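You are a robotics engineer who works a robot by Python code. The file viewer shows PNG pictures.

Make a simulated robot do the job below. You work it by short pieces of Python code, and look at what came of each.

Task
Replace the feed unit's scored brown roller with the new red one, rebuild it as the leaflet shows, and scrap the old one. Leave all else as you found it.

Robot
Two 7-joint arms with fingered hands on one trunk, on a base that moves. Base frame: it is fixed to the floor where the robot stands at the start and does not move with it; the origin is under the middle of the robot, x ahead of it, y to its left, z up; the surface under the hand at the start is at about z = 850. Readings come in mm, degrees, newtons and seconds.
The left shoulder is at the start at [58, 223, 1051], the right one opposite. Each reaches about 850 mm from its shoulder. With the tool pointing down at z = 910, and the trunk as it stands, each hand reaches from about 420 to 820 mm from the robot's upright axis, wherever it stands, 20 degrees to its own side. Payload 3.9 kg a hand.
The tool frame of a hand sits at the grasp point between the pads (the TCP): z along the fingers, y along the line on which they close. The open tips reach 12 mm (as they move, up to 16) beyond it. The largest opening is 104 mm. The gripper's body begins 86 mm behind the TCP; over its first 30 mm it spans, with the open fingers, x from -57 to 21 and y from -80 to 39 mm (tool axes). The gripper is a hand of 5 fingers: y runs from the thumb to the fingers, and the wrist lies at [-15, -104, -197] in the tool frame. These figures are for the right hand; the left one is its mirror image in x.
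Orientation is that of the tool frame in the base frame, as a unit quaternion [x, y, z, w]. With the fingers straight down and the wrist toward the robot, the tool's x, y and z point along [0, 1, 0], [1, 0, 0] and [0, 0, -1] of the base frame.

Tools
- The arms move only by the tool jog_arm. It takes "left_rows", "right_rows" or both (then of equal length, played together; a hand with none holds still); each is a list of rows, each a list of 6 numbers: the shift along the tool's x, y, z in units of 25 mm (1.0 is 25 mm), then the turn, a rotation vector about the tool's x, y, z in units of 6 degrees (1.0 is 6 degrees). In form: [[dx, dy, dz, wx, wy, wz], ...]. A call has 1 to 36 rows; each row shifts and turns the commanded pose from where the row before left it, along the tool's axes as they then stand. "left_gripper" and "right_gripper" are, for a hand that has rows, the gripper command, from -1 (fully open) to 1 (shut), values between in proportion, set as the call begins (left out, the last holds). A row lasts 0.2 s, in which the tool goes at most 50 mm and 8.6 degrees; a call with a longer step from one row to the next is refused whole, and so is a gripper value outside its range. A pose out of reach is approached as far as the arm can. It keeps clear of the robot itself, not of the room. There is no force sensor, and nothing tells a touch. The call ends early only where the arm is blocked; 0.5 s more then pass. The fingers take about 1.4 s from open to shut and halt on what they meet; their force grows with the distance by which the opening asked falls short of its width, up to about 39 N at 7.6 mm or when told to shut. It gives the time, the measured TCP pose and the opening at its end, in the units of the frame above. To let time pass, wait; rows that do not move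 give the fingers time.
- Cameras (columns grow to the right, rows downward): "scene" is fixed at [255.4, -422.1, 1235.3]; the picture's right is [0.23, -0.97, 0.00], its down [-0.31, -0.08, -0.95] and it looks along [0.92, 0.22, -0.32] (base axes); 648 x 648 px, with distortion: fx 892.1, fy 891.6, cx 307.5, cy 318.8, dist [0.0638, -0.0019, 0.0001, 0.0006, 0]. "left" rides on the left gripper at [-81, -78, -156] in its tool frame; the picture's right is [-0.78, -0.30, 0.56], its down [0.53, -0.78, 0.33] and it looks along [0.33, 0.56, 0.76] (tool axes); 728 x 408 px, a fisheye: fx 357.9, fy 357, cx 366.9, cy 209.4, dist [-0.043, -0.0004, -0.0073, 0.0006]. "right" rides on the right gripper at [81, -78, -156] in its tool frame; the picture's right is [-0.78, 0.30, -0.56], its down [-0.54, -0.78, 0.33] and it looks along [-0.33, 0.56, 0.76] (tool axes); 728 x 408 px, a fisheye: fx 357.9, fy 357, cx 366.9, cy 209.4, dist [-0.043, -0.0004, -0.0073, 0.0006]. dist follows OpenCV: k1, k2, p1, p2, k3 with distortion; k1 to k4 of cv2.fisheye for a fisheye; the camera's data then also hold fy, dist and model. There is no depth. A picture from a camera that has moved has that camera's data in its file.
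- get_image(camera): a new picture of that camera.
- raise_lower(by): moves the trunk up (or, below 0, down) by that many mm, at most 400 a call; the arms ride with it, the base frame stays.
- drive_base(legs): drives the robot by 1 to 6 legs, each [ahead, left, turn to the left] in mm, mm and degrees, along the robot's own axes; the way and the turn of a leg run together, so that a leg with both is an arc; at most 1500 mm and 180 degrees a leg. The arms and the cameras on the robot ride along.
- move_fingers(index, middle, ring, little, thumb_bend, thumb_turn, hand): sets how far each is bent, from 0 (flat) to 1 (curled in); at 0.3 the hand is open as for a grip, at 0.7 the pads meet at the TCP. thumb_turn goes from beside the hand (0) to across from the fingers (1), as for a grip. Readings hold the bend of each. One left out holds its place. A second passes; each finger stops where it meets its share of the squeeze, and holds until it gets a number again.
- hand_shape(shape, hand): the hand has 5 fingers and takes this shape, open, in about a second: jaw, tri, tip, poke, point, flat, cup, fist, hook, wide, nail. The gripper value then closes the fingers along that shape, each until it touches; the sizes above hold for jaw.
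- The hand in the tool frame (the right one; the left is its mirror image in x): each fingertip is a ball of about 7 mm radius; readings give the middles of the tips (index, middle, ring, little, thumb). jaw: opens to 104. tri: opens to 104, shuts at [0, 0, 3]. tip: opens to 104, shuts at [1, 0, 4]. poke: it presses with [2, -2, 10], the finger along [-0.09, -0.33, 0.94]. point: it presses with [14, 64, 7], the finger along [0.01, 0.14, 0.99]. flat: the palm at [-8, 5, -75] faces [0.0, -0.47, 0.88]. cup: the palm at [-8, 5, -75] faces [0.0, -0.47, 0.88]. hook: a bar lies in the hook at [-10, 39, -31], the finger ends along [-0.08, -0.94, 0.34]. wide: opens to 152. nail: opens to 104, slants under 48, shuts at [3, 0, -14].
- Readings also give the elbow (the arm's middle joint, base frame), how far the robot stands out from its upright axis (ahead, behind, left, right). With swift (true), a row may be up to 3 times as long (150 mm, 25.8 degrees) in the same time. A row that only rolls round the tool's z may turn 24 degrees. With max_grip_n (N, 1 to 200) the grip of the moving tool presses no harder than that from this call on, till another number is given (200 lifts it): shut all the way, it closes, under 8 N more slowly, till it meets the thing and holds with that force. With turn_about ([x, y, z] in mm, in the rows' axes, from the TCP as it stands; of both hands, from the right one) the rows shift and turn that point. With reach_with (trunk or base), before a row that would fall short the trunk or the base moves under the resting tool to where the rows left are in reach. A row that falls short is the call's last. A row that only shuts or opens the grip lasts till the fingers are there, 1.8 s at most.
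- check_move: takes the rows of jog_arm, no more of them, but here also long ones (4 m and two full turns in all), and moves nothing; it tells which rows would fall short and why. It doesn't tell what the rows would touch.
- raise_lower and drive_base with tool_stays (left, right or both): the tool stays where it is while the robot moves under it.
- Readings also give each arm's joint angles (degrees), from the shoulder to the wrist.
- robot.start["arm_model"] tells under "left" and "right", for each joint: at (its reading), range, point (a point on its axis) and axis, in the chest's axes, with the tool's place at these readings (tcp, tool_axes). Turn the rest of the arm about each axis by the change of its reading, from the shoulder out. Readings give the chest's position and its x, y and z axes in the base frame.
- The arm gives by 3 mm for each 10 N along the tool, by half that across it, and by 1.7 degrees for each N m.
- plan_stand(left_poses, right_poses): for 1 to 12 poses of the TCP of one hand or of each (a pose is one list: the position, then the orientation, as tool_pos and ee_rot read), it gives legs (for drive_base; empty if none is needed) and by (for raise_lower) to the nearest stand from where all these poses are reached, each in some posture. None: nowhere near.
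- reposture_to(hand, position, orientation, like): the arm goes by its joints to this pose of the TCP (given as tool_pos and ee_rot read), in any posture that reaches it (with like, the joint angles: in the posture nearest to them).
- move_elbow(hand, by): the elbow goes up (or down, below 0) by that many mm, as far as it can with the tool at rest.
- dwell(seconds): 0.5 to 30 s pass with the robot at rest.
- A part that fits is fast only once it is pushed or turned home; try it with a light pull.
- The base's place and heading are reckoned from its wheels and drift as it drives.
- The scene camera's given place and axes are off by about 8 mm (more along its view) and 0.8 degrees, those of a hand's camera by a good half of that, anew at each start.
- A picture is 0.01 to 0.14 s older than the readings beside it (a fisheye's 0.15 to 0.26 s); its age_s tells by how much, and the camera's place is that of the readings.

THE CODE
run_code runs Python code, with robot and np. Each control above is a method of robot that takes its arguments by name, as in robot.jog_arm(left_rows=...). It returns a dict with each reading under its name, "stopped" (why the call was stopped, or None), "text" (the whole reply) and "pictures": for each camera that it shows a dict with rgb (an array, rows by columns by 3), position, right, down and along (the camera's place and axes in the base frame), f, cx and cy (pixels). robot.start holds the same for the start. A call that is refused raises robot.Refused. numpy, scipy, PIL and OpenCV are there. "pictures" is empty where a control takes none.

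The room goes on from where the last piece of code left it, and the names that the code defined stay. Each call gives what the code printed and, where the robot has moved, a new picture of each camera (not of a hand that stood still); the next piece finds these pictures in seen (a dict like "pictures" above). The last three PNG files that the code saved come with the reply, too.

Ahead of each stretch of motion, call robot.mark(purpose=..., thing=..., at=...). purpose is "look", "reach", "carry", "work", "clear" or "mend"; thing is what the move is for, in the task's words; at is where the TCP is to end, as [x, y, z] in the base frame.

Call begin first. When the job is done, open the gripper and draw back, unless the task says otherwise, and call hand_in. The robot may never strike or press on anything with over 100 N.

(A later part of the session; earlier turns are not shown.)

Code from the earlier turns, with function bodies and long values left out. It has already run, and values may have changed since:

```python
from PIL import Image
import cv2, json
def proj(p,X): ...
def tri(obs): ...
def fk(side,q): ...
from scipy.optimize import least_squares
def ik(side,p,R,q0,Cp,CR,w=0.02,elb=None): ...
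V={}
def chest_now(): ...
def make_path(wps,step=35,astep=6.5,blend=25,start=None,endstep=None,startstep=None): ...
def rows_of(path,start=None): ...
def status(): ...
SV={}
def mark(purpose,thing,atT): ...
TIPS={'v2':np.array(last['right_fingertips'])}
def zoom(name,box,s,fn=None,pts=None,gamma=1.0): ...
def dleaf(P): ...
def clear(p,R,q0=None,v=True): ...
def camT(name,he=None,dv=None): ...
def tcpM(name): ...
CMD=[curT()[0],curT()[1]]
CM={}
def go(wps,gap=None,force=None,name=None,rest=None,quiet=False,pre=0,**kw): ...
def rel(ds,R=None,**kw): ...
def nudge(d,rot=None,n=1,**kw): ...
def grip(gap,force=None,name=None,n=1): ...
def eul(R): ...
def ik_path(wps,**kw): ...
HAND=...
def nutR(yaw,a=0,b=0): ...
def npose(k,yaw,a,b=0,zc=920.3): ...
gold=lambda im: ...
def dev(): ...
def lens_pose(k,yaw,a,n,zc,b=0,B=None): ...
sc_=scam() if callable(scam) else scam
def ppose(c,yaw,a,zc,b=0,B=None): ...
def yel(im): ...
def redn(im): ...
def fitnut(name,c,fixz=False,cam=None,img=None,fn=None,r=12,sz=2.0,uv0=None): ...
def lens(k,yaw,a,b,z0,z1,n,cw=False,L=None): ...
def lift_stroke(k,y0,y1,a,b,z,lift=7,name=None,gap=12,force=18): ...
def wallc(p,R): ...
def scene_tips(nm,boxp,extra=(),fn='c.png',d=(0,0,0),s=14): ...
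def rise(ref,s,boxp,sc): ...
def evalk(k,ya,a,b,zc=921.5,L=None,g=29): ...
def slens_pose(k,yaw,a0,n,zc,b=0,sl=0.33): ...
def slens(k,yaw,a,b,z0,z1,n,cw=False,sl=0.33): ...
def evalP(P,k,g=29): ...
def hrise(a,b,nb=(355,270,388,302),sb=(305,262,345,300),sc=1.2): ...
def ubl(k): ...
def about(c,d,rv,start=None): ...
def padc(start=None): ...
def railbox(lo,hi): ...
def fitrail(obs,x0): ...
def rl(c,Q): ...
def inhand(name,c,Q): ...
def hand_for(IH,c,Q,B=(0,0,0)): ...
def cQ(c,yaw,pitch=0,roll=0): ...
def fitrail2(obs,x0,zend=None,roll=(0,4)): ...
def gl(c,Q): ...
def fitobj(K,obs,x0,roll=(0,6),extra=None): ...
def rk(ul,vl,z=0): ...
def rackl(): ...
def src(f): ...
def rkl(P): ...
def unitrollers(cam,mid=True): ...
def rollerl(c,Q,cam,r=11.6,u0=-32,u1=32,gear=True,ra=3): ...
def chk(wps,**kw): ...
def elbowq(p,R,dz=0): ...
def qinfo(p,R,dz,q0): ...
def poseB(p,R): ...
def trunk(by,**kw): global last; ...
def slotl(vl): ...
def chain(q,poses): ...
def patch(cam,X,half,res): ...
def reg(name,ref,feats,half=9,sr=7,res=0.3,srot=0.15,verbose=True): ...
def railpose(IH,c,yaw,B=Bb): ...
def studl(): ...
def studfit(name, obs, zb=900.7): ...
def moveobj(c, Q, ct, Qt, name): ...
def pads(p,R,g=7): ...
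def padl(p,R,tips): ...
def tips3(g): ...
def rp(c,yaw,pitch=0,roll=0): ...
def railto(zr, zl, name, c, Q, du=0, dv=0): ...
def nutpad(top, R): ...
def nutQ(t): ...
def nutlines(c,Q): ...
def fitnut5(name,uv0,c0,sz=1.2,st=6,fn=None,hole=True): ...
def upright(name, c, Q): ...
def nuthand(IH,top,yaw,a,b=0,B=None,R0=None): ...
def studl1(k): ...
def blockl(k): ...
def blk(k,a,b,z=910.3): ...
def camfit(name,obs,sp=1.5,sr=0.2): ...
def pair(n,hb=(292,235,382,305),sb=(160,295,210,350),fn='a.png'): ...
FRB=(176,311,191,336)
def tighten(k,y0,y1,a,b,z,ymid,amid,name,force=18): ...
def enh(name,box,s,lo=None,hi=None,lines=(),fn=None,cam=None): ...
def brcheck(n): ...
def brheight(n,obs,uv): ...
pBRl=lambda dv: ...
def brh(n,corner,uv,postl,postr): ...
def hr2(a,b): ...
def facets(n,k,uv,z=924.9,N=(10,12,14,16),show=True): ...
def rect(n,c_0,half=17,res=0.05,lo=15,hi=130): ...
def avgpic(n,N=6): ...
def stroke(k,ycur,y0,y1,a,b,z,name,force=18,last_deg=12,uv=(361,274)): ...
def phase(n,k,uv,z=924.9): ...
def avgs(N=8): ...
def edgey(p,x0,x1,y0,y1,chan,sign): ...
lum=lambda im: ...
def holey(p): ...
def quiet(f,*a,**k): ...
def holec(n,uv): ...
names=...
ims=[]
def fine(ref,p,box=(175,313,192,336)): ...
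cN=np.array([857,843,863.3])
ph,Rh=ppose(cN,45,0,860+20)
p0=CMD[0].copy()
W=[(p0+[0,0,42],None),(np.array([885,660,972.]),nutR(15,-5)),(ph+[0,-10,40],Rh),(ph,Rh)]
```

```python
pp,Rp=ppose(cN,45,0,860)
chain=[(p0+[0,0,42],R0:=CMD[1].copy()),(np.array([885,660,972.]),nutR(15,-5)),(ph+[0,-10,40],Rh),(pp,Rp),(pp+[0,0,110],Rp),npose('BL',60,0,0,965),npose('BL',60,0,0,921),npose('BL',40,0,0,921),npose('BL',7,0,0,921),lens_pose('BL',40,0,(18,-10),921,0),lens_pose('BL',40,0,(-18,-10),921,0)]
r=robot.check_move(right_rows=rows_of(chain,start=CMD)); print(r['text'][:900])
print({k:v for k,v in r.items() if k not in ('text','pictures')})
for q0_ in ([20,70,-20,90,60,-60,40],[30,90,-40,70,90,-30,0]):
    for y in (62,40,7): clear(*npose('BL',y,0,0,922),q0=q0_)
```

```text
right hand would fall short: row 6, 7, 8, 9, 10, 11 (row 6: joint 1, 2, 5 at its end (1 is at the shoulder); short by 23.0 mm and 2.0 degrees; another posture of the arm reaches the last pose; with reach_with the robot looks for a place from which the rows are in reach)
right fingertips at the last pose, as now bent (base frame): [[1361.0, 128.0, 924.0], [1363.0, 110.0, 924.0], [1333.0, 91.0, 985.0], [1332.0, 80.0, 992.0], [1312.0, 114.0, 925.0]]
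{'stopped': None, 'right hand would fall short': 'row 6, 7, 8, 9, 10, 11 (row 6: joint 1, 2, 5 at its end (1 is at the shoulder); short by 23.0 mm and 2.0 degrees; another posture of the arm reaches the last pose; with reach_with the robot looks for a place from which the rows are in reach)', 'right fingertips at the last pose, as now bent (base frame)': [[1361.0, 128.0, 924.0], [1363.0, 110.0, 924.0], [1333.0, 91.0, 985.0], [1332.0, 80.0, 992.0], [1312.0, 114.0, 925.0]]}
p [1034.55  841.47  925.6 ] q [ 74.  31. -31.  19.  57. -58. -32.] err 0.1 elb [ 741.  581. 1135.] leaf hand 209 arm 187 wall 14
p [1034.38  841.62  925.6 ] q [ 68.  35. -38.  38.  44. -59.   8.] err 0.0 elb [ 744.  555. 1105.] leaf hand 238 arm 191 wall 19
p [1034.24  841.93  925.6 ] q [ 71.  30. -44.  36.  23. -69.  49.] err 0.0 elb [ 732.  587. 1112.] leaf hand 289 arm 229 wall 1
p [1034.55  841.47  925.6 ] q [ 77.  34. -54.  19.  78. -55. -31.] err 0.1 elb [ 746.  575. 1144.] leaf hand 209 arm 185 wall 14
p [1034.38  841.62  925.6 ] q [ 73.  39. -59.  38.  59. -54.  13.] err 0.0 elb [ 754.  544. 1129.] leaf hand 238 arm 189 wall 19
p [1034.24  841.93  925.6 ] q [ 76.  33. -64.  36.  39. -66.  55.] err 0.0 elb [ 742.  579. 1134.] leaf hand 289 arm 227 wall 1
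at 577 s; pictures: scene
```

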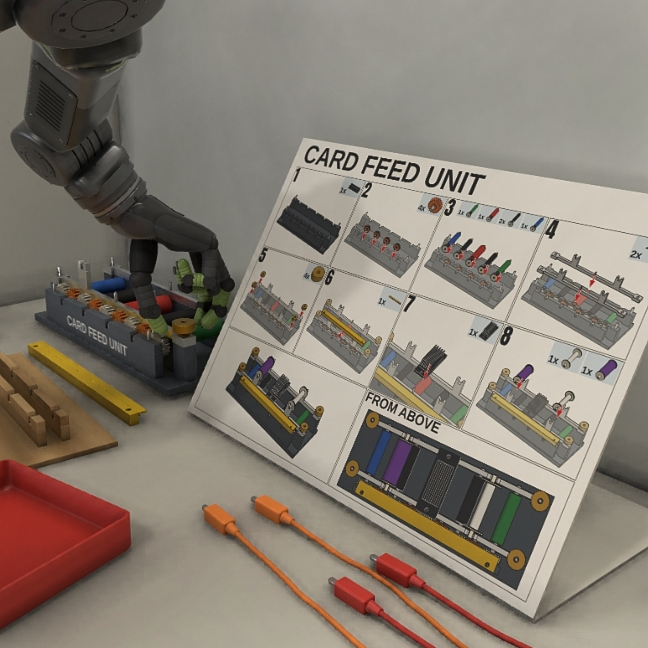

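```python
mark('reach','thumb nut (for back left stud)',pp)
last=robot.move_elbow(hand='right',by=-150); status(); print(dev())
r=robot.check_move(right_rows=rows_of(chain,start=CMD)); print(r['text'][:500])
ik_path(W)
```

```text
t 578.1 TCP [955.18 553.19 926.1 ] yaw/roll/pitch [-8.23 -9.9   0.99] gap 35.7 stopped None
  q [-61.2, 99.3, 45.5, 100.8, 51.8, -78.4, 88.0] elbow [ 750.04  320.47 1215.3 ] chest [ 244.56  546.76 1196.7 ]
  tips [[8.9, 24.0, 4.1], [-9.5, 24.8, 4.4], [-25.0, -6.8, -55.1], [-35.5, -7.7, -62.3], [-1.4, -26.5, 2.9]] [0.56, 0.56, 0.95, 0.96, 0.56, 1.0]
[-0.63 -0.76  2.49]
right hand would fall short: row 6, 7, 8, 9, 10, 11 (row 6: joint 1, 2, 5 at its end (1 is at the shoulder); short by 23.0 mm and 2.0 degrees; another posture of the arm reaches the last pose; with reach_with the robot looks for a place from which the rows are in reach)
right fingertips at the last pose, as now bent (base frame): [[1361.0, 128.0, 924.0], [1363.0, 110.0, 924.0], [1332.0, 91.0, 983.0], [1332.0, 80.0, 990.0], [1312.0, 114.0, 925.0]]
13 rows; leaflet 24 wall 62 ikerr 0.0 end q [-64. 144.  24.  89.  60. -25.  90.] elbow [ 746.  547. 1292.]
at 578 s; pictures: scene
```

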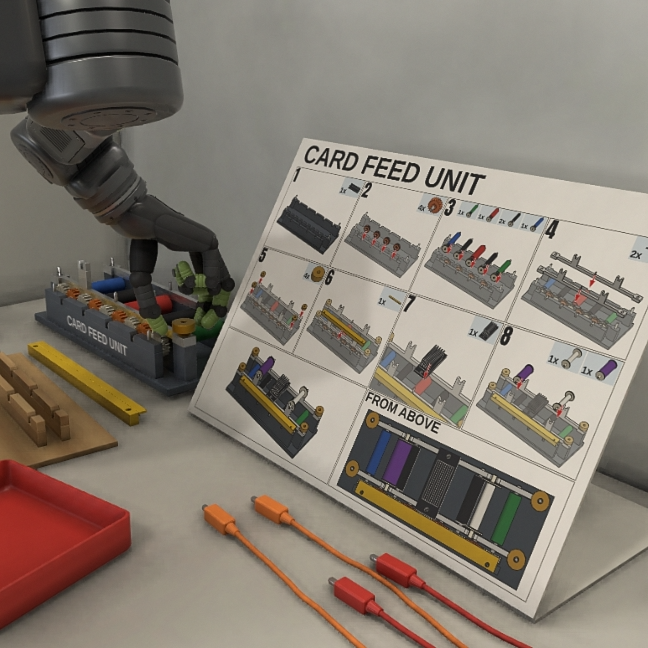

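```python
Cp,CR=chest_now()
def jpath(qa,qb,N=21):
    out=[]
    for t in np.linspace(0,1,N):
        q=np.array(qa)*(1-t)+np.array(qb)*t; a,b,pts,_=fk('right',q); p=CR@a+Cp; R=CR@b; pts=pts@CR.T+Cp; H=HAND[:,:3]@R.T+p
        out.append((p,R,pts[3],(H[:,2]-HAND[:,3]).min(),(dleaf(H)-HAND[:,3]).min(),(dleaf(np.linspace(pts[3],pts[5],10))-np.linspace(68,50,10)).min(),(H[:,0]+HAND[:,3]).max(),(H[:,1]+HAND[:,3]).max()))
    return out
pa,Ra=np.array([905,590,1000.]),nutR(5,-8)
qa,e,_=ik('right',pa,Ra,last['right_joint angles'],Cp,CR); print(qa.round(0),e)
pb,Rb=ph+[0,-5,95],Rh
for like in ([40,50,-30,85,40,-60,30],[25,55,-10,85,30,-65,30],[55,50,-45,85,40,-60,30]):
    qb,e,pts=ik('right',pb,Rb,like,Cp,CR); print('qb',qb.round(0),round(e,1),pts[3].round(0))
    for o in jpath(qa,qb,7): print('  ',o[0].round(0),eul(o[1]).round(0),'elb',o[2].round(0),'minz %.0f leaf %.0f arm %.0f umax %.0f vmax %.0f'%o[3:])
```

```text
[-53.  96.  52. 113.  54. -86.  77.] 0.0026865378593872377
qb [ 52.  45. -35.  94.  40. -85.  35.] 0.0 [ 744.  479. 1058.]
   [ 905.  590. 1000.] [ 5. -8. -1.] elb [ 740.  298. 1214.] minz 1040 leaf 101 arm 237 umax 964 vmax 710
   [932. 543. 993.] [ 1. -7.  1.] elb [ 722.  267. 1183.] minz 1034 leaf 54 arm 203 umax 991 vmax 665
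   [938. 531. 964.] [ 1. -4.  4.] elb [ 711.  260. 1137.] minz 1002 leaf 28 arm 172 umax 1001 vmax 646
   [931. 564. 930.] [ 6. -2.  8.] elb [ 710.  282. 1088.] minz 967 leaf 27 arm 154 umax 998 vmax 665
   [915. 638. 914.] [16.  0.  9.] elb [ 719.  332. 1051.] minz 948 leaf 97 arm 162 umax 983 vmax 719
   [890. 736. 929.] [30.  0.  7.] elb [ 733.  401. 1039.] minz 965 leaf 206 arm 180 umax 956 vmax 792
   [856. 838. 979.] [45.  0.  0.] elb [ 744.  479. 1058.] minz 1020 leaf 323 arm 186 umax 917 vmax 888
qb [ 47.  38. -23.  94.  33. -90.  28.] 0.0 [ 725.  499. 1027.]
   [ 905.  590. 1000.] [ 5. -8. -1.] elb [ 740.  298. 1214.] minz 1040 leaf 101 arm 237 umax 964 vmax 710
   [935. 536. 996.] [ 0. -7.  0.] elb [ 719.  263. 1179.] minz 1036 leaf 49 arm 202 umax 994 vmax 660
   [943. 517. 966.] [ 0. -5.  3.] elb [ 705.  256. 1126.] minz 1005 leaf 16 arm 170 umax 1005 vmax 636
   [937. 547. 930.] [ 5. -2.  7.] elb [ 702.  281. 1070.] minz 966 leaf 14 arm 149 umax 1003 vmax 652
   [921. 622. 910.] [15. -1.  9.] elb [ 707.  336. 1028.] minz 945 leaf 81 arm 156 umax 989 vmax 707
   [895. 727. 924.] [29. -0.  7.] elb [ 717.  412. 1011.] minz 961 leaf 196 arm 178 umax 960 vmax 786
   [856. 838. 979.] [45.  0. -0.] elb [ 725.  499. 1027.] minz 1020 leaf 323 arm 189 umax 917 vmax 888
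qb [ 58.  50. -45.  94.  45. -80.  40.] 0.0 [ 757.  467. 1086.]
   [ 905.  590. 1000.] [ 5. -8. -1.] elb [ 740.  298. 1214.] minz 1040 leaf 101 arm 237 umax 964 vmax 710
   [929. 548. 990.] [ 1. -6.  1.] elb [ 723.  269. 1187.] minz 1031 leaf 58 arm 204 umax 989 vmax 669
   [934. 541. 961.] [ 2. -4.  5.] elb [ 715.  263. 1144.] minz 999 leaf 34 arm 174 umax 997 vmax 654
   [926. 577. 929.] [ 7. -1.  8.] elb [ 716.  285. 1100.] minz 965 leaf 39 arm 159 umax 993 vmax 675
   [909. 651. 915.] [17.  1. 10.] elb [ 727.  331. 1068.] minz 950 leaf 111 arm 166 umax 978 vmax 728
   [886. 745. 931.] [30.  1.  8.] elb [ 743.  396. 1062.] minz 968 leaf 215 arm 182 umax 952 vmax 798
   [856. 838. 979.] [45.  0.  0.] elb [ 757.  467. 1086.] minz 1020 leaf 323 arm 189 umax 917 vmax 888
at 578 s; pictures: none, as the robot has not moved
```

```python
pa,Ra=np.array([850,690,1005.]),nutR(20,-4)
Wa=[(CMD[0]+[0,0,42],None),(np.array([905,610,990.]),nutR(5,-7)),(pa,Ra)]
ik_path(Wa); chk(Wa)
q=last['right_joint angles']
for p,R in make_path(Wa,start=CMD): q,e,_=ik('right',p,R,q,Cp,CR)
qa=q; print(qa.round(0))
pb,Rb=np.array([850,838,990.]),Rh
like=[58,50,-45,94,45,-80,40]
qb,e,pts=ik('right',pb,Rb,like,Cp,CR); print('qb',qb.round(0),round(e,1),pts[3].round(0))
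for o in jpath(qa,qb,9): print('  ',o[0].round(0),eul(o[1]).round(0),'elb',o[2].round(0),'minz %.0f leaf %.0f arm %.0f umax %.0f vmax %.0f'%o[3:])
```

```text
9 rows; leaflet 23 wall 97 ikerr 0.0 end q [-56. 108.  53. 116.  59. -77.  82.] elbow [ 758.  354. 1249.]
9 every row is in reach
right fingertips at the last pose, as now bent (base frame): [[1116.0, 81.0, 1003.0], [1112.0, 63.0, 1005.0], [1078.0, 60.0, 1065.0], [1074.0, 50.0, 1072.0], [1065.0, 84.0, 1005.0]]
[-56. 108.  53. 116.  59. -77.  82.]
qb [ 59.  50. -45.  95.  46. -82.  41.] 0.0 [ 758.  469. 1089.]
   [ 850.  690. 1005.] [20. -4. -1.] elb [ 758.  354. 1249.] minz 1046 leaf 201 arm 265 umax 908 vmax 775
   [ 899.  635. 1019.] [13. -4. -3.] elb [ 744.  312. 1239.] minz 1058 leaf 138 arm 254 umax 956 vmax 732
   [ 926.  592. 1013.] [ 9. -3. -2.] elb [ 731.  282. 1212.] minz 1053 leaf 89 arm 226 umax 984 vmax 694
   [936. 573. 992.] [ 7. -1.  1.] elb [ 723.  270. 1174.] minz 1033 leaf 58 arm 197 umax 997 vmax 673
   [934. 585. 964.] [9. 0. 4.] elb [ 722.  278. 1133.] minz 1004 leaf 53 arm 178 umax 997 vmax 676
   [922. 626. 943.] [15.  2.  7.] elb [ 727.  306. 1097.] minz 980 leaf 86 arm 173 umax 988 vmax 705
   [904. 690. 937.] [23.  2.  8.] elb [ 738.  351. 1074.] minz 973 leaf 154 arm 180 umax 970 vmax 753
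   [879. 764. 953.] [33.  1.  6.] elb [ 749.  408. 1071.] minz 991 leaf 240 arm 186 umax 945 vmax 810
   [850. 838. 990.] [45.  0. -0.] elb [ 758.  469. 1089.] minz 1031 leaf 329 arm 190 umax 911 vmax 888
at 578 s; pictures: scene
```

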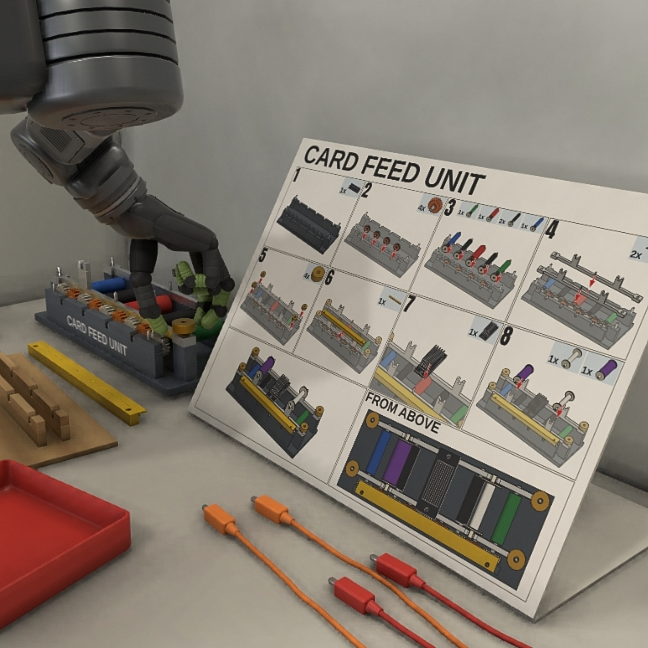

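```python
tail=[(pp,Rp),(pp+[0,0,110],Rp),npose('BL',60,0,0,965),npose('BL',60,0,0,921),npose('BL',7,0,0,921)]
p0=CMD[0].copy()
def trial(W_):
    path=make_path(W_,start=CMD,astep=8); r=robot.check_move(right_rows=rows_of(path+tail,start=CMD)); return len(path),r['text'][:110].replace('\n',' ')
for mid,yaw,a in (((945,565,975),45,-8),((945,565,975),70,-8),((915,570,975),45,-5),((915,570,975),70,-5),((880,590,975),45,0),((880,590,975),70,0),((850,620,975),45,0),((850,620,975),70,0),((800,650,975),60,0),((820,560,975),45,0)):
    print(mid,yaw,trial([(p0+[0,0,42],nutR(0,-10)),(np.array(mid,float),nutR(yaw,a)),(ph+[0,-10,40],Rh),(ph,Rh)]))
```

```text
(945, 565, 975) 45 (18, 'right hand would fall short: row 21, 22, 23 (row 21: joint 1, 2, 5 at its end (1 is at the shoulder); short by')
(945, 565, 975) 70 (22, 'every row is in reach right fingertips at the last pose, as now bent (base frame): [[1354.0, 95.0, 925.0], [13')
(915, 570, 975) 45 (18, 'right hand would fall short: row 21, 22, 23 (row 21: joint 1, 2, 5 at its end (1 is at the shoulder); short by')
(915, 570, 975) 70 (21, 'every row is in reach right fingertips at the last pose, as now bent (base frame): [[1354.0, 95.0, 924.0], [13')
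(880, 590, 975) 45 (18, 'right hand would fall short: row 21, 22, 23 (row 21: joint 1, 2, 5 at its end (1 is at the shoulder); short by')
(880, 590, 975) 70 (21, 'every row is in reach right fingertips at the last pose, as now bent (base frame): [[1354.0, 95.0, 925.0], [13')
(850, 620, 975) 45 (17, 'right hand would fall short: row 20, 21, 22 (row 20: joint 1, 2, 5 at its end (1 is at the shoulder); short by')
(850, 620, 975) 70 (20, 'right hand would fall short: row 23, 24, 25 (row 23: joint 1, 2, 5 at its end (1 is at the shoulder); short by')
(800, 650, 975) 60 (18, 'right hand would fall short: row 21, 22, 23 (row 21: joint 1, 2, 5 at its end (1 is at the shoulder); short by')
(820, 560, 975) 45 (18, 'every row is in reach right fingertips at the last pose, as now bent (base frame): [[1354.0, 95.0, 924.0], [13')
at 578 s; pictures: scene
```

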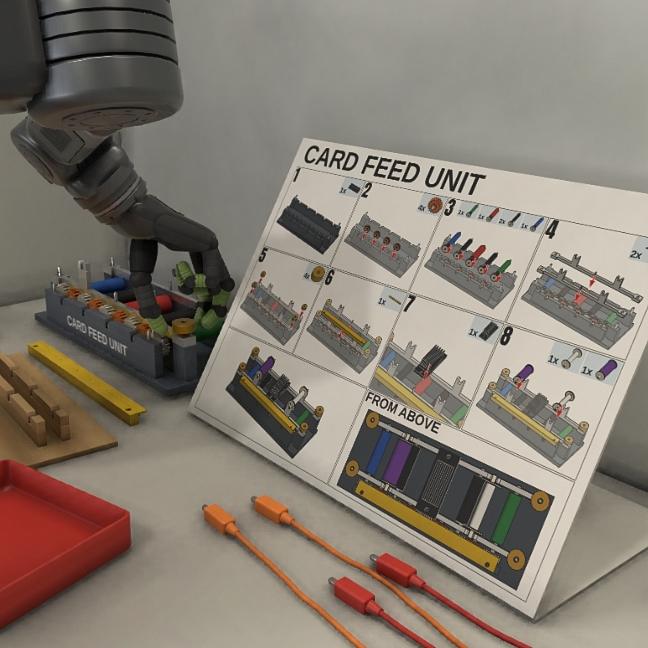

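```python
ph,Rh=ppose(cN,55,0,860+20); pp,Rp=ppose(cN,55,0,860); tail[0]=(pp,Rp); tail[1]=(pp+[0,0,110],Rp)
W=[(p0+[0,0,42],nutR(0,-10)),(np.array([875,572,975.]),nutR(64,-2)),(ph+[0,-10,45],Rh),(ph,Rh)]
t_=trial(W); print(t_); ik_path(W,astep=8)
if 'every' in t_[1]:
    go(W,astep=8,gap=33,name='t0',rest=4)
    c=fitnut('t0',cN,fixz=True,fn='a.png')
    Image.fromarray(zoom(SV['t0'],(0,250,110,370),8,gamma=0.8)).save('b.png'); print(proj(sc_,cN))
```

```text
(20, 'right hand would fall short: row 23, 24, 25 (row 23: joint 1, 2, 5 at its end (1 is at the shoulder); short by')
20 rows; leaflet 23 wall 58 ikerr 0.0 end q [-64. 142.  23.  87.  65. -17.  75.] elbow [ 750.  538. 1290.]
at 578 s; pictures: scene
```

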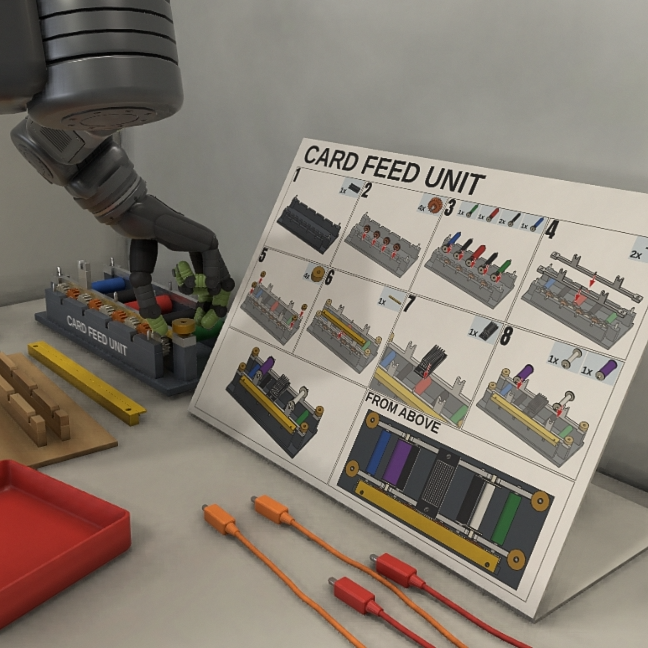

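```python
for mid in ((900,565,975),(870,560,975),(840,560,975),(815,560,975)):
    print(mid,[(yaw,trial([(p0+[0,0,42],nutR(0,-10)),(np.array(mid,float),nutR(yaw,-4)),(ph+[0,-10,45],Rh),(ph,Rh)])[1][:5]) for yaw in (45,55,65,72,80)])
```

```text
(900, 565, 975) [(45, 'every'), (55, 'right'), (65, 'right'), (72, 'every'), (80, 'every')]
(870, 560, 975) [(45, 'every'), (55, 'every'), (65, 'every'), (72, 'right'), (80, 'every')]
(840, 560, 975) [(45, 'right'), (55, 'every'), (65, 'right'), (72, 'right'), (80, 'every')]
(815, 560, 975) [(45, 'right'), (55, 'right'), (65, 'every'), (72, 'right'), (80, 'right')]
at 578 s; pictures: scene
```

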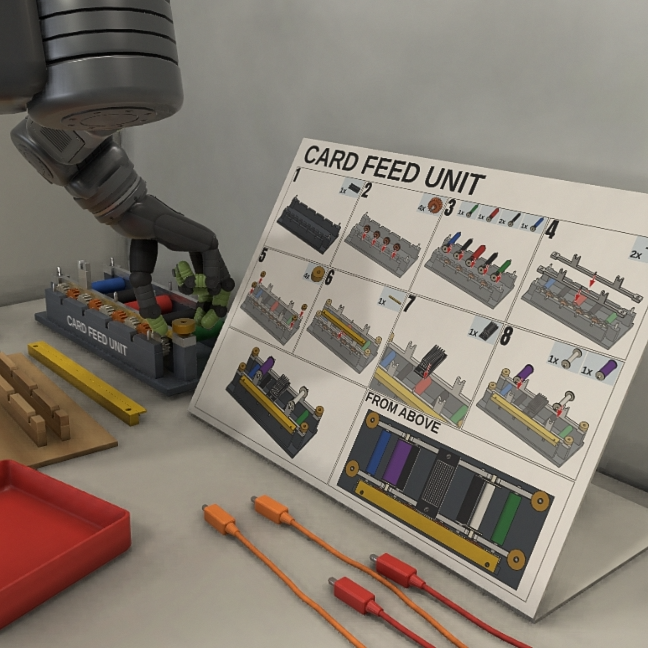

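```python
W=[(p0+[0,0,42],nutR(0,-10)),(np.array([870,560,985.]),nutR(55,-4))]
go(W,astep=8,gap=33)
W2=[(ph+[0,-10,45],Rh),(ph,Rh)]
print(trial(W2)); ik_path(W2)
```

```text
t 580.5 TCP [869.52 558.18 987.4 ] yaw/roll/pitch [54.7  -2.31 -3.66] gap 31.5 stopped None
  q [-42.5, 68.3, 55.0, 117.7, 70.2, -68.9, 8.8] elbow [ 663.31  221.07 1109.5 ] chest [ 244.2   546.75 1196.6 ]
  tips [[9.0, 23.4, 4.6], [-8.8, 23.8, 3.9], [-25.0, -6.8, -55.1], [-37.5, -8.3, -60.9], [-0.7, -24.9, 3.1]] [0.57, 0.57, 0.95, 0.96, 0.58, 1.0]
  read-cmd [-0.48 -1.82  2.4 ] [ 0.01 -0.4   0.08]
(12, 'every row is in reach right fingertips at the last pose, as now bent (base frame): [[1353.0, 96.0, 925.0], [13')
12 rows; leaflet 109 wall 58 ikerr 0.0 end q [-64. 142.  23.  87.  65. -17.  75.] elbow [ 749.  538. 1290.]
at 581 s; pictures: scene, right
```

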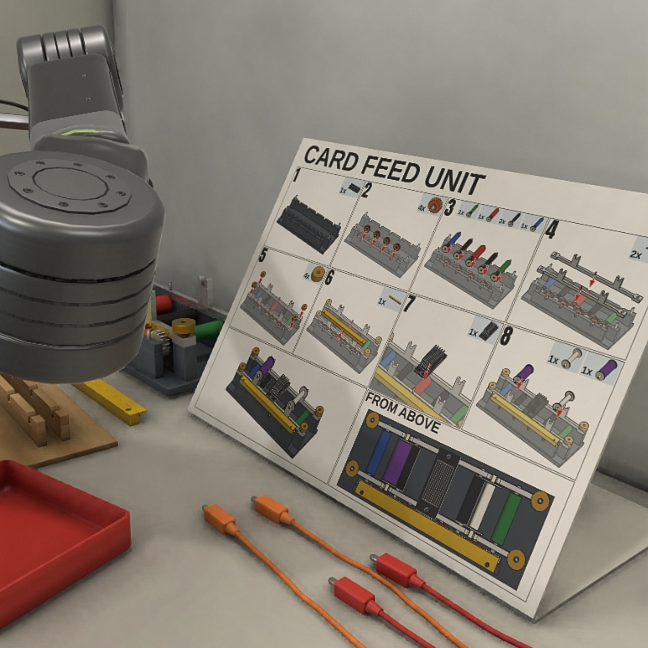

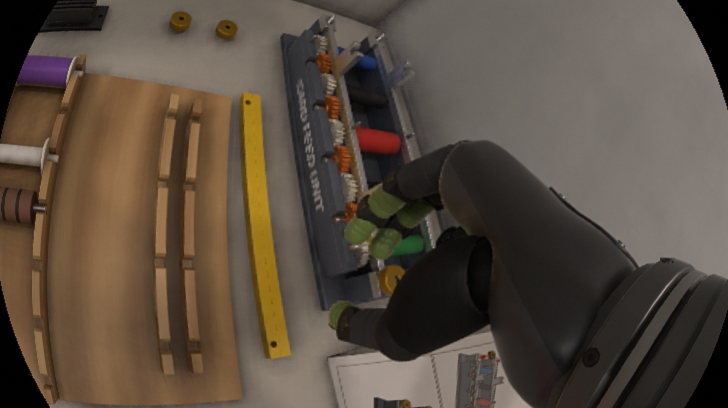

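```python
res=[trial([(ph+np.array(d),Rh),(ph,Rh)])[1][:5] for d in ((0,-10,45),(0,-15,40),(5,-5,50),(-5,-30,45),(0,-60,35))]; print(res)
if res.count('every')>=4:
    go(W2,name='t0',rest=4)
    c=fitnut('t0',cN,fixz=True,fn='a.png')
    Image.fromarray(zoom(SV['t0'],(0,250,110,370),8,gamma=0.8)).save('b.png'); print(proj(sc_,cN))
```

```text
['every', 'every', 'every', 'every', 'every']
t 584.0 TCP [852.98 840.74 886.3 ] yaw/roll/pitch [54.6   0.11 -0.23] gap 31.5 stopped None
  q [-67.6, 136.1, 32.8, 89.0, 62.9, -23.9, 69.5] elbow [ 760.8   513.91 1271.1 ] chest [ 243.91  548.74 1202.3 ]
  tips [[9.0, 23.4, 4.6], [-8.8, 23.8, 3.9], [-25.0, -6.8, -55.1], [-37.5, -8.3, -60.9], [-0.7, -24.9, 3.1]] [0.57, 0.57, 0.95, 0.96, 0.58, 1.0]
  read-cmd [-3.37 -2.28  2.7 ] [ 0.11 -0.23  0.05]
t0 nut top at [853.94 843.61 863.3 ] n 70 mad 0.06
[[-16.69 325.44]]
at 584 s; pictures: scene, right, a.png, b.png
```

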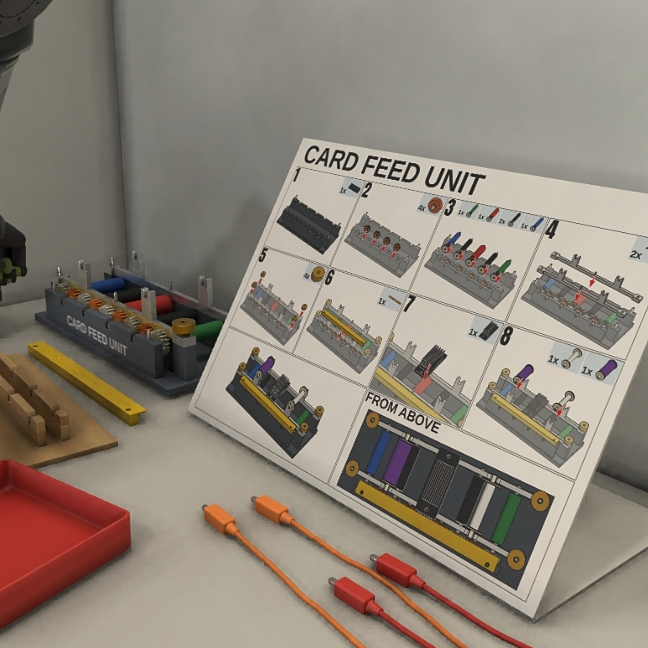

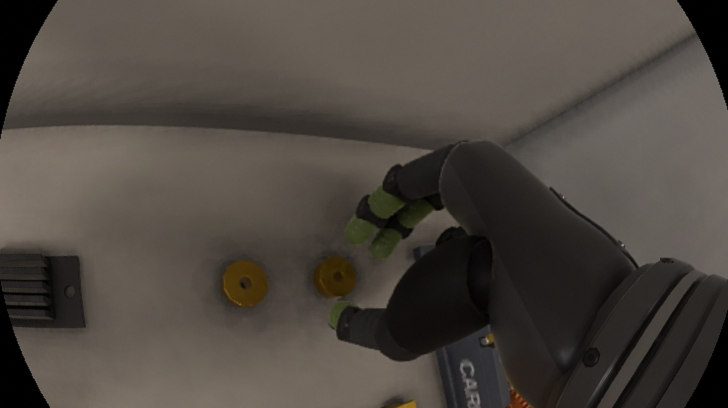

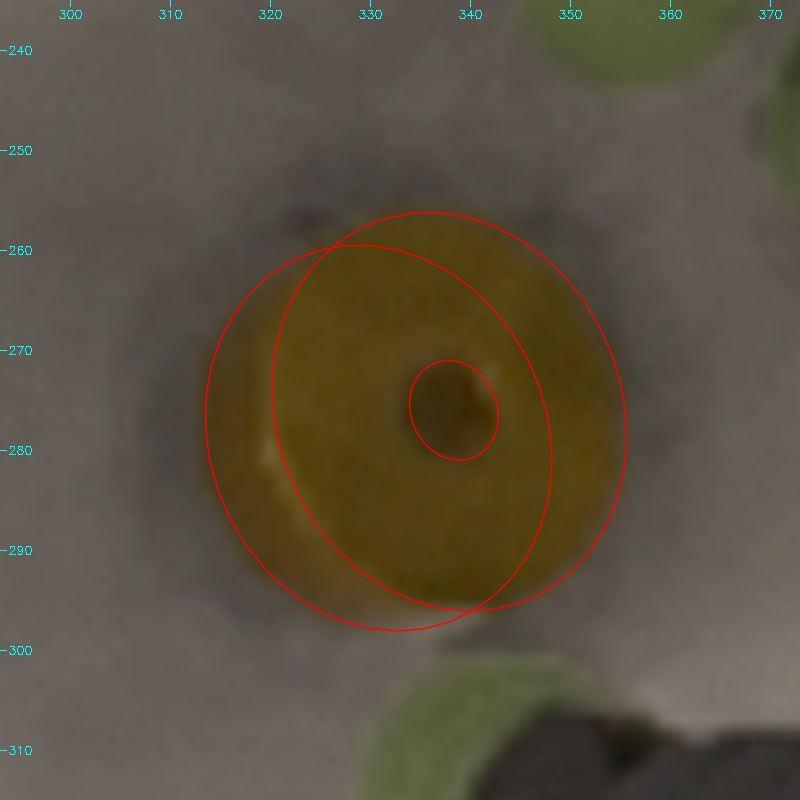

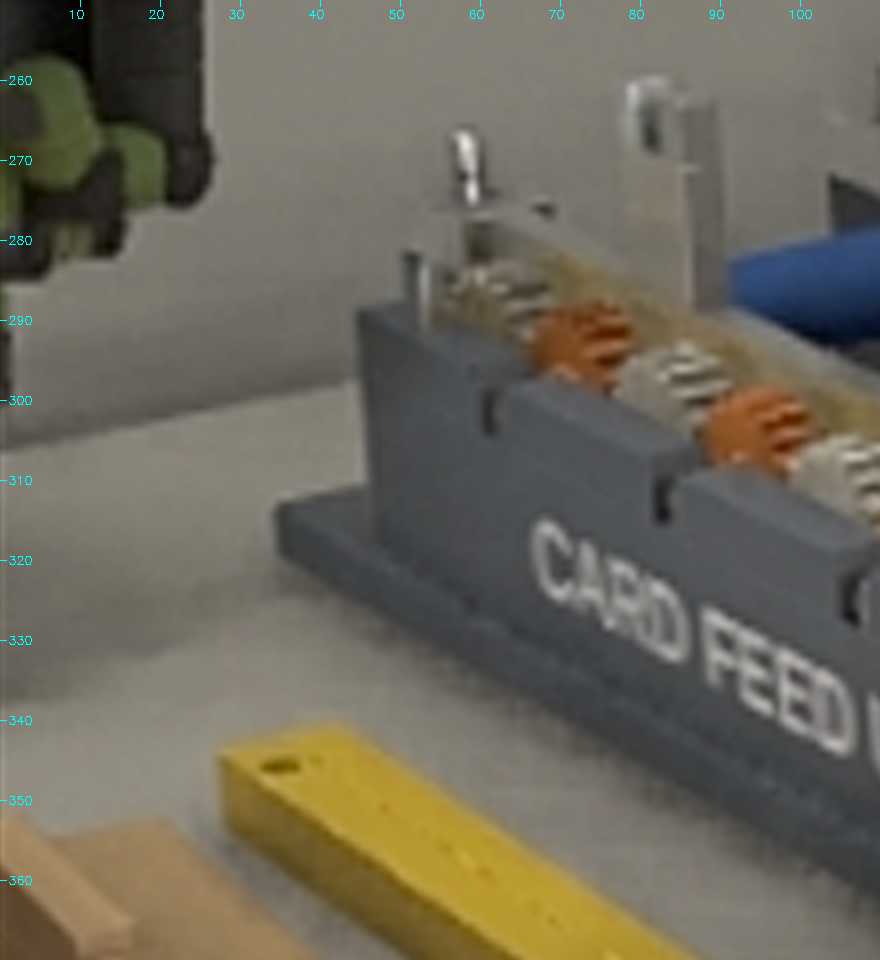

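```python
p_,R_=tcpM('t0'); c5,Q5=fitnut5('t0',proj(camT('t0'),c)[0],c,sz=20,st=0.5)
c2n=fitnut('t0',[795,844,863.3],fixz=True,uv0=(245,284)); c25,_=fitnut5('t0',(245.5,284),c2n,sz=20,st=0.5)
d=nutpad(c,R_)-p_; print(d)
d[2]=-21.4
Wd=[(CMD[0]+[d[0],d[1],-9],None),(CMD[0]+d,None)]
chk(Wd,step=12)
```

```text
t0 nut top [854.86 843.96 860.81] tilt about u,v [ 0.1 -2.6] n 66 mad 0.08 hole 0.99
t0 nut top at [797.71 845.95 863.3 ] n 70 mad 0.1
t0 nut top [797.91 846.14 861.58] tilt about u,v [-0.1 -3.6] n 66 mad 0.07 hole 1.08
[  1.11   3.1  -22.1 ]
4 every row is in reach
right fingertips at the last pose, as now bent (base frame): [[1205.0, 219.0, 862.0], [1212.0, 203.0, 862.0], [1188.0, 177.0, 921.0], [1191.0, 165.0, 927.0], [1163.0, 195.0, 862.0]]
at 584 s; pictures: scene
```

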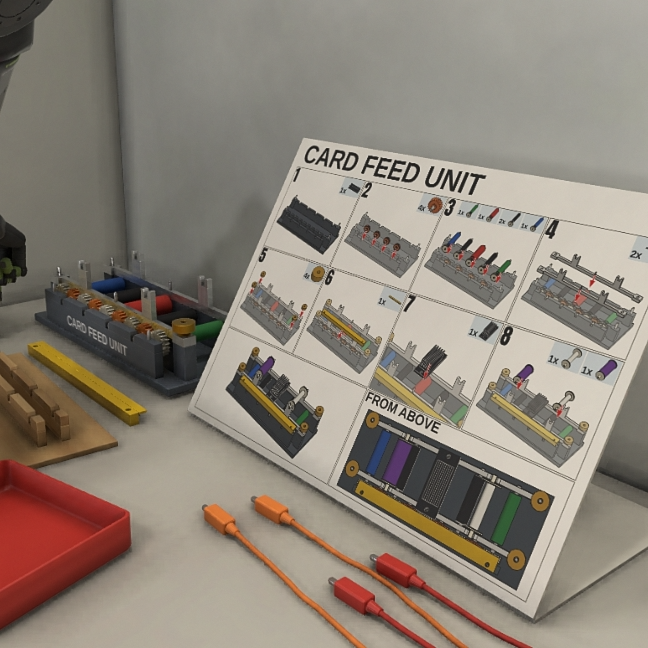

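```python
rel([(0.2,1.8,-9),(0.2,1.8,-21.4)],step=12,rest=2,name='t1')
c_0=fitnut('t1',c,fixz=True,fn='a.png'); p_,R_=tcpM('t1'); print(nutpad(c_0,R_)-p_)
X,res=tri([(camT('t0'),*proj(camT('t0'),c)[0]),(camT('t1'),*proj(camT('t1'),c_0)[0])]); print(X,res)
```

```text
t 585.2 TCP [857.16 842.79 865.8 ] yaw/roll/pitch [54.6   0.11 -0.23] gap 31.5 stopped None
  q [-66.5, 142.9, 22.9, 87.0, 55.9, -16.3, 84.1] elbow [ 749.71  548.85 1281.5 ] chest [ 243.46  548.68 1199.6 ]
  tips [[9.0, 23.4, 4.6], [-8.8, 23.8, 3.9], [-25.0, -6.8, -55.1], [-37.5, -8.3, -60.9], [-0.7, -24.9, 3.1]] [0.57, 0.57, 0.95, 0.96, 0.58, 1.0]
  read-cmd [ 0.61 -2.02  3.6 ] [ 0.11 -0.23  0.05]
t1 nut top at [856.17 843.98 863.3 ] n 70 mad 0.12
[-0.83  1.43 -1.6 ]
[833.82 839.87 895.45] [array([-0.1, -0.2]), array([0.1, 0.3])]
at 585 s; pictures: scene, right, a.png
```

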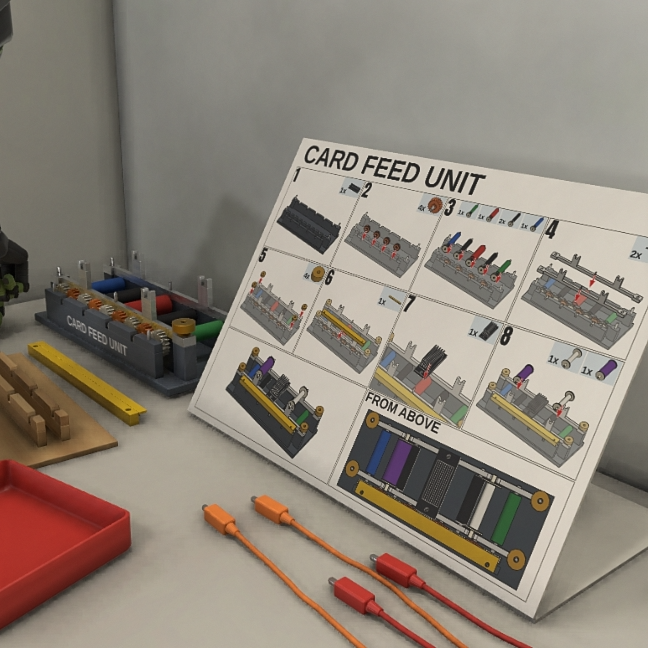

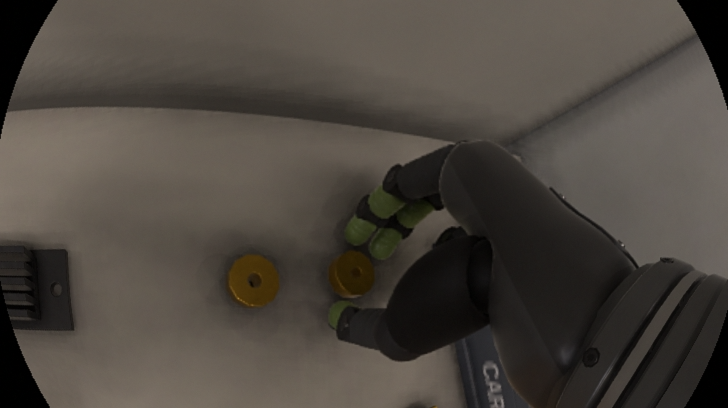

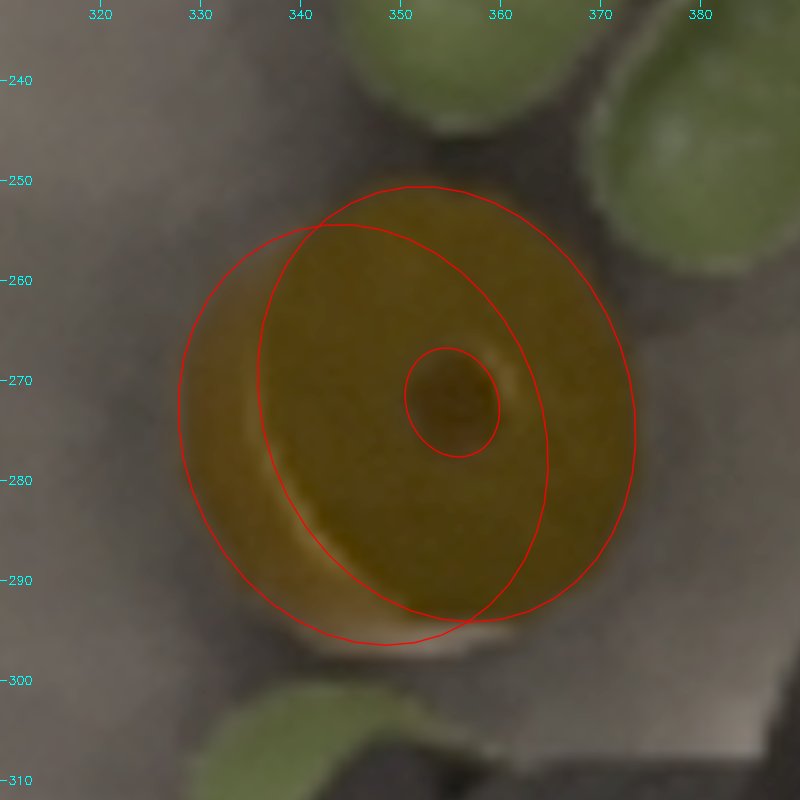

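```python
nudge((-0.8,1.2,-0.7),rest=1,quiet=True)
grip(12,18,name='t2')
p_,R_=tcpM('t2'); print(p_-CMD[0])
c1_,Q1_=fitnut5('t2',(358,271),np.array([856,844,863.3]),sz=0.5,st=2,fn='a.png')
IH=upright('t2',c1_,Q1_); print(IH)
c5,Q5=fitnut5('t2',(358,271),c1_,sz=30,st=3); print(R_.T@(c5-p_))
```

```text
t 588.0 TCP [856.04 844.57 865.5 ] yaw/roll/pitch [54.6   0.11 -0.23] gap 19.0 stopped None
  q [-65.8, 143.7, 21.8, 87.1, 55.8, -15.7, 85.2] elbow [ 751.68  550.23 1284.3 ] chest [ 244.01  548.94 1196.5 ]
  tips [[9.3, 16.4, 3.8], [-8.6, 12.6, 2.7], [-25.8, -6.7, -60.5], [-34.8, -8.2, -66.2], [-0.8, -16.2, 1.4]] [0.63, 0.67, 0.98, 0.99, 0.63, 1.0]
  read-cmd [ 0.29 -1.44  4.  ] [ 0.11 -0.23  0.05]
[ 0.29 -1.44  4.  ]
t2 nut top [856.83 846.82 863.31] tilt about u,v [-0.9  3.2] n 56 mad 0.2 hole 0.99
(array([0.66, 2.29, 2.2 ]), array([-0.04,  0.05, -1.  ]))
t2 nut top [856.46 846.76 863.89] tilt about u,v [-1.4  3.8] n 56 mad 0.2 hole 1.0
[0.93 2.02 1.62]
at 588 s; pictures: scene, right, a.png
```

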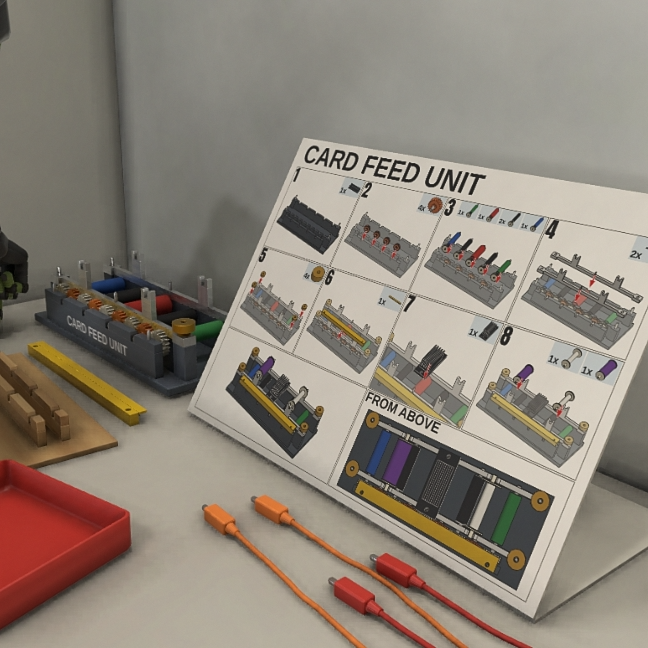

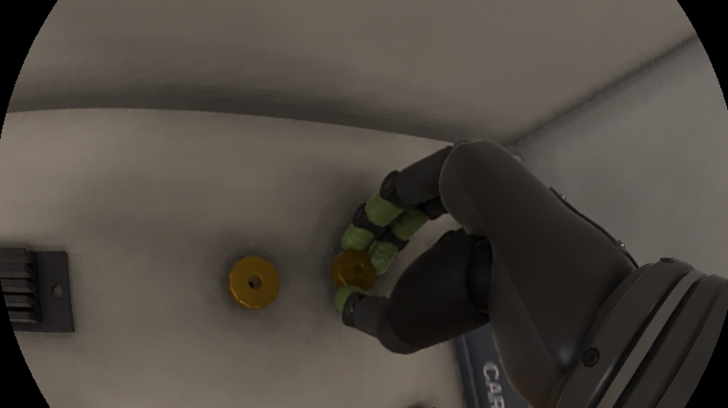

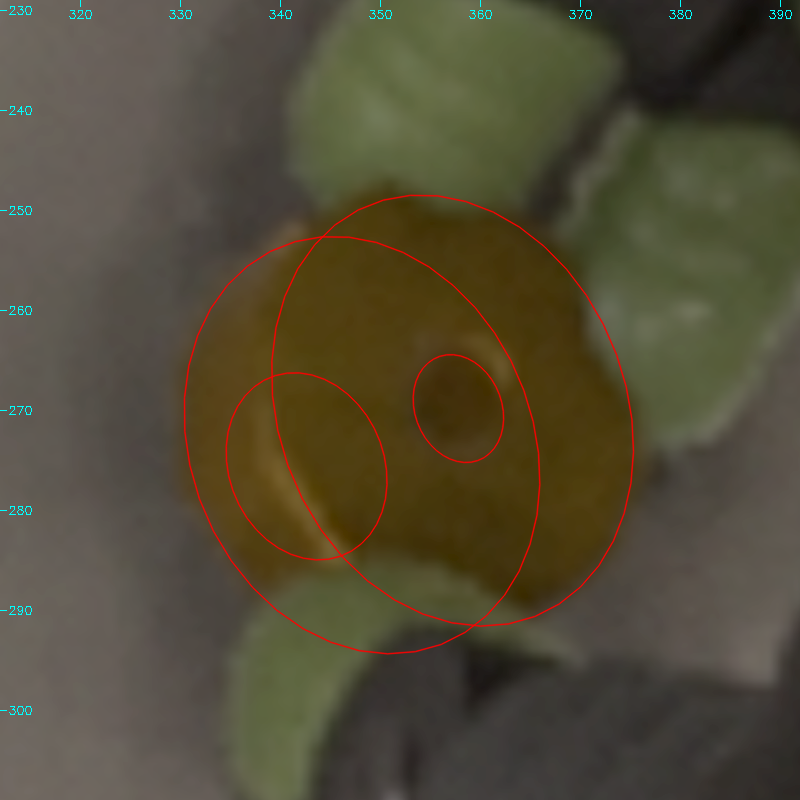

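```python
Cp,CR=chest_now()
for tgt,yaw in (((850,700,1000),55),((850,680,1000),60),((830,700,1000),60),((810,705,1000),60),((830,660,1000),60),((860,660,1010),60)):
    pa,Ra=np.array(tgt,float),nutR(yaw,0)
    q=last['right_joint angles']
    for p,R in make_path([(CMD[0]+[0,-10,60],None),(pa,Ra)],start=CMD): q,e,_=ik('right',p,R,q,Cp,CR)
    best=None
    for q1 in (30,45,60):
      for q2 in (70,80,88):
        qb,e,pts=ik('right',pa,Ra,[q1,q2,q[0]+q[2]-q1,q[3],q[4],q[5],q[6]],Cp,CR); J=jpath(q,qb,11); P=np.array([o[0] for o in J]); dv_=np.linalg.norm(P-pa,axis=1).max()
        if qb[1]<89 and qb[0]>15 and (best is None or dv_<best[0]): best=(dv_,qb,P[:,2].min(),P[:,0].max())
    print(tgt,yaw,q.round(0),None if best is None else (round(best[0]),best[1].round(0),round(best[2]),round(best[3])))
```

```text
(850, 700, 1000) 55 [-24. 142. -13. 112.  89.  -5.  51.] (121, array([ 57.,  82., -53., 112.,  69., -63.,  32.]), 986, 907)
(850, 680, 1000) 60 [-16. 128. -10. 112.  98. -16.  28.] (63, array([ 48.,  86., -44., 112.,  75., -58.,  23.]), 994, 876)
(830, 700, 1000) 60 [-23. 145. -15. 115.  62.   0.  76.] (133, array([ 57.,  83., -53., 115.,  71., -61.,  29.]), 992, 913)
(810, 705, 1000) 60 [-21. 140. -10. 118.  71.  -8.  65.] (108, array([ 54.,  82., -49., 118.,  68., -63.,  33.]), 993, 876)
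(830, 660, 1000) 60 [-18. 143. -23. 118.  68.   3.  65.] None
(860, 660, 1010) 60 [ -9. 122. -13. 111. 102. -22.  19.] None
at 588 s; pictures: none, as the robot has not moved
```

```python
mark('carry','thumb nut to back left stud',npose('BL',60,0,0,923)[0])
pa,Ra=np.array([850,682,1000.]),nutR(60,0)
go([(CMD[0]+[0,-8,65],None),(pa,Ra)])
Cp,CR=chest_now(); q=np.array(last['right_joint angles'])
for tgt in ((850,682,1000),(870,720,1005),(900,760,1010),(940,790,1010)):
    for like in ((45,84,-43),(58,75,-52),(62,60,-50)):
        qb,e,pts=ik('right',np.array(tgt,float),Ra,list(like)+[105,70,-60,22],Cp,CR); J=jpath(q,qb,15); P=np.array([o[0] for o in J]); a_=np.array(tgt)-pa; t=np.clip((P-pa)@a_/max(a_@a_,1e-6),0,1); dv_=np.linalg.norm(P-pa-t[:,None]*a_,axis=1).max()
        print(tgt,qb.round(0),pts[3].round(0),'dev %.0f minz %.0f leaf %.0f umax %.0f'%(dv_,P[:,2].min(),min(o[4] for o in J),P[:,0].max()))
```

```text
t 591.1 TCP [ 850.13  677.56 1003.4 ] yaw/roll/pitch [59.65  0.34  0.01] gap 17.1 stopped None
  q [-13.2, 118.8, -6.6, 112.5, 89.8, -25.1, 30.0] elbow [ 717.92  330.5  1345.7 ] chest [ 243.86  546.88 1200.1 ]
  tips [[8.9, 15.8, 3.2], [-8.8, 12.1, 2.6], [-24.5, -3.5, -64.8], [-36.6, -4.9, -69.7], [0.1, -14.8, 1.6]] [0.63, 0.67, 1.0, 1.0, 0.63, 1.0]
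  read-cmd [ 0.13 -4.44  3.4 ] [0.34 0.01 0.1 ]
(850, 682, 1000) [ 45.  85. -42. 112.  74. -59.  23.] [ 735.  291. 1180.] dev 53 minz 996 leaf 152 umax 873
(850, 682, 1000) [ 56.  86. -53. 112.  74. -58.  24.] [ 735.  291. 1186.] dev 62 minz 994 leaf 143 umax 876
(850, 682, 1000) [ 56.  86. -54. 112.  74. -58.  24.] [ 735.  291. 1186.] dev 62 minz 994 leaf 143 umax 876
(870, 720, 1005) [ 51.  75. -42. 104.  70. -66.  20.] [ 751.  335. 1148.] dev 62 minz 993 leaf 143 umax 891
(870, 720, 1005) [ 59.  77. -52. 104.  72. -63.  21.] [ 752.  332. 1161.] dev 67 minz 990 leaf 136 umax 893
(870, 720, 1005) [ 58.  77. -51. 104.  72. -63.  21.] [ 752.  332. 1160.] dev 67 minz 991 leaf 136 umax 893
(900, 760, 1010) [ 58.  66. -45.  93.  68. -70.  15.] [ 762.  386. 1131.] dev 84 minz 987 leaf 126 umax 922
(900, 760, 1010) [ 64.  68. -52.  93.  70. -67.  16.] [ 764.  381. 1146.] dev 86 minz 984 leaf 121 umax 921
(900, 760, 1010) [ 63.  67. -51.  93.  70. -67.  16.] [ 764.  382. 1143.] dev 86 minz 984 leaf 122 umax 921
(940, 790, 1010) [ 65.  58. -47.  78.  67. -70.   7.] [ 768.  431. 1128.] dev 115 minz 978 leaf 103 umax 963
(940, 790, 1010) [ 69.  60. -54.  78.  70. -67.   9.] [ 770.  427. 1141.] dev 115 minz 974 leaf 99 umax 960
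(940, 790, 1010) [ 68.  59. -52.  78.  69. -68.   8.] [ 769.  428. 1138.] dev 115 minz 975 leaf 100 umax 960
at 591 s; pictures: scene, right
```

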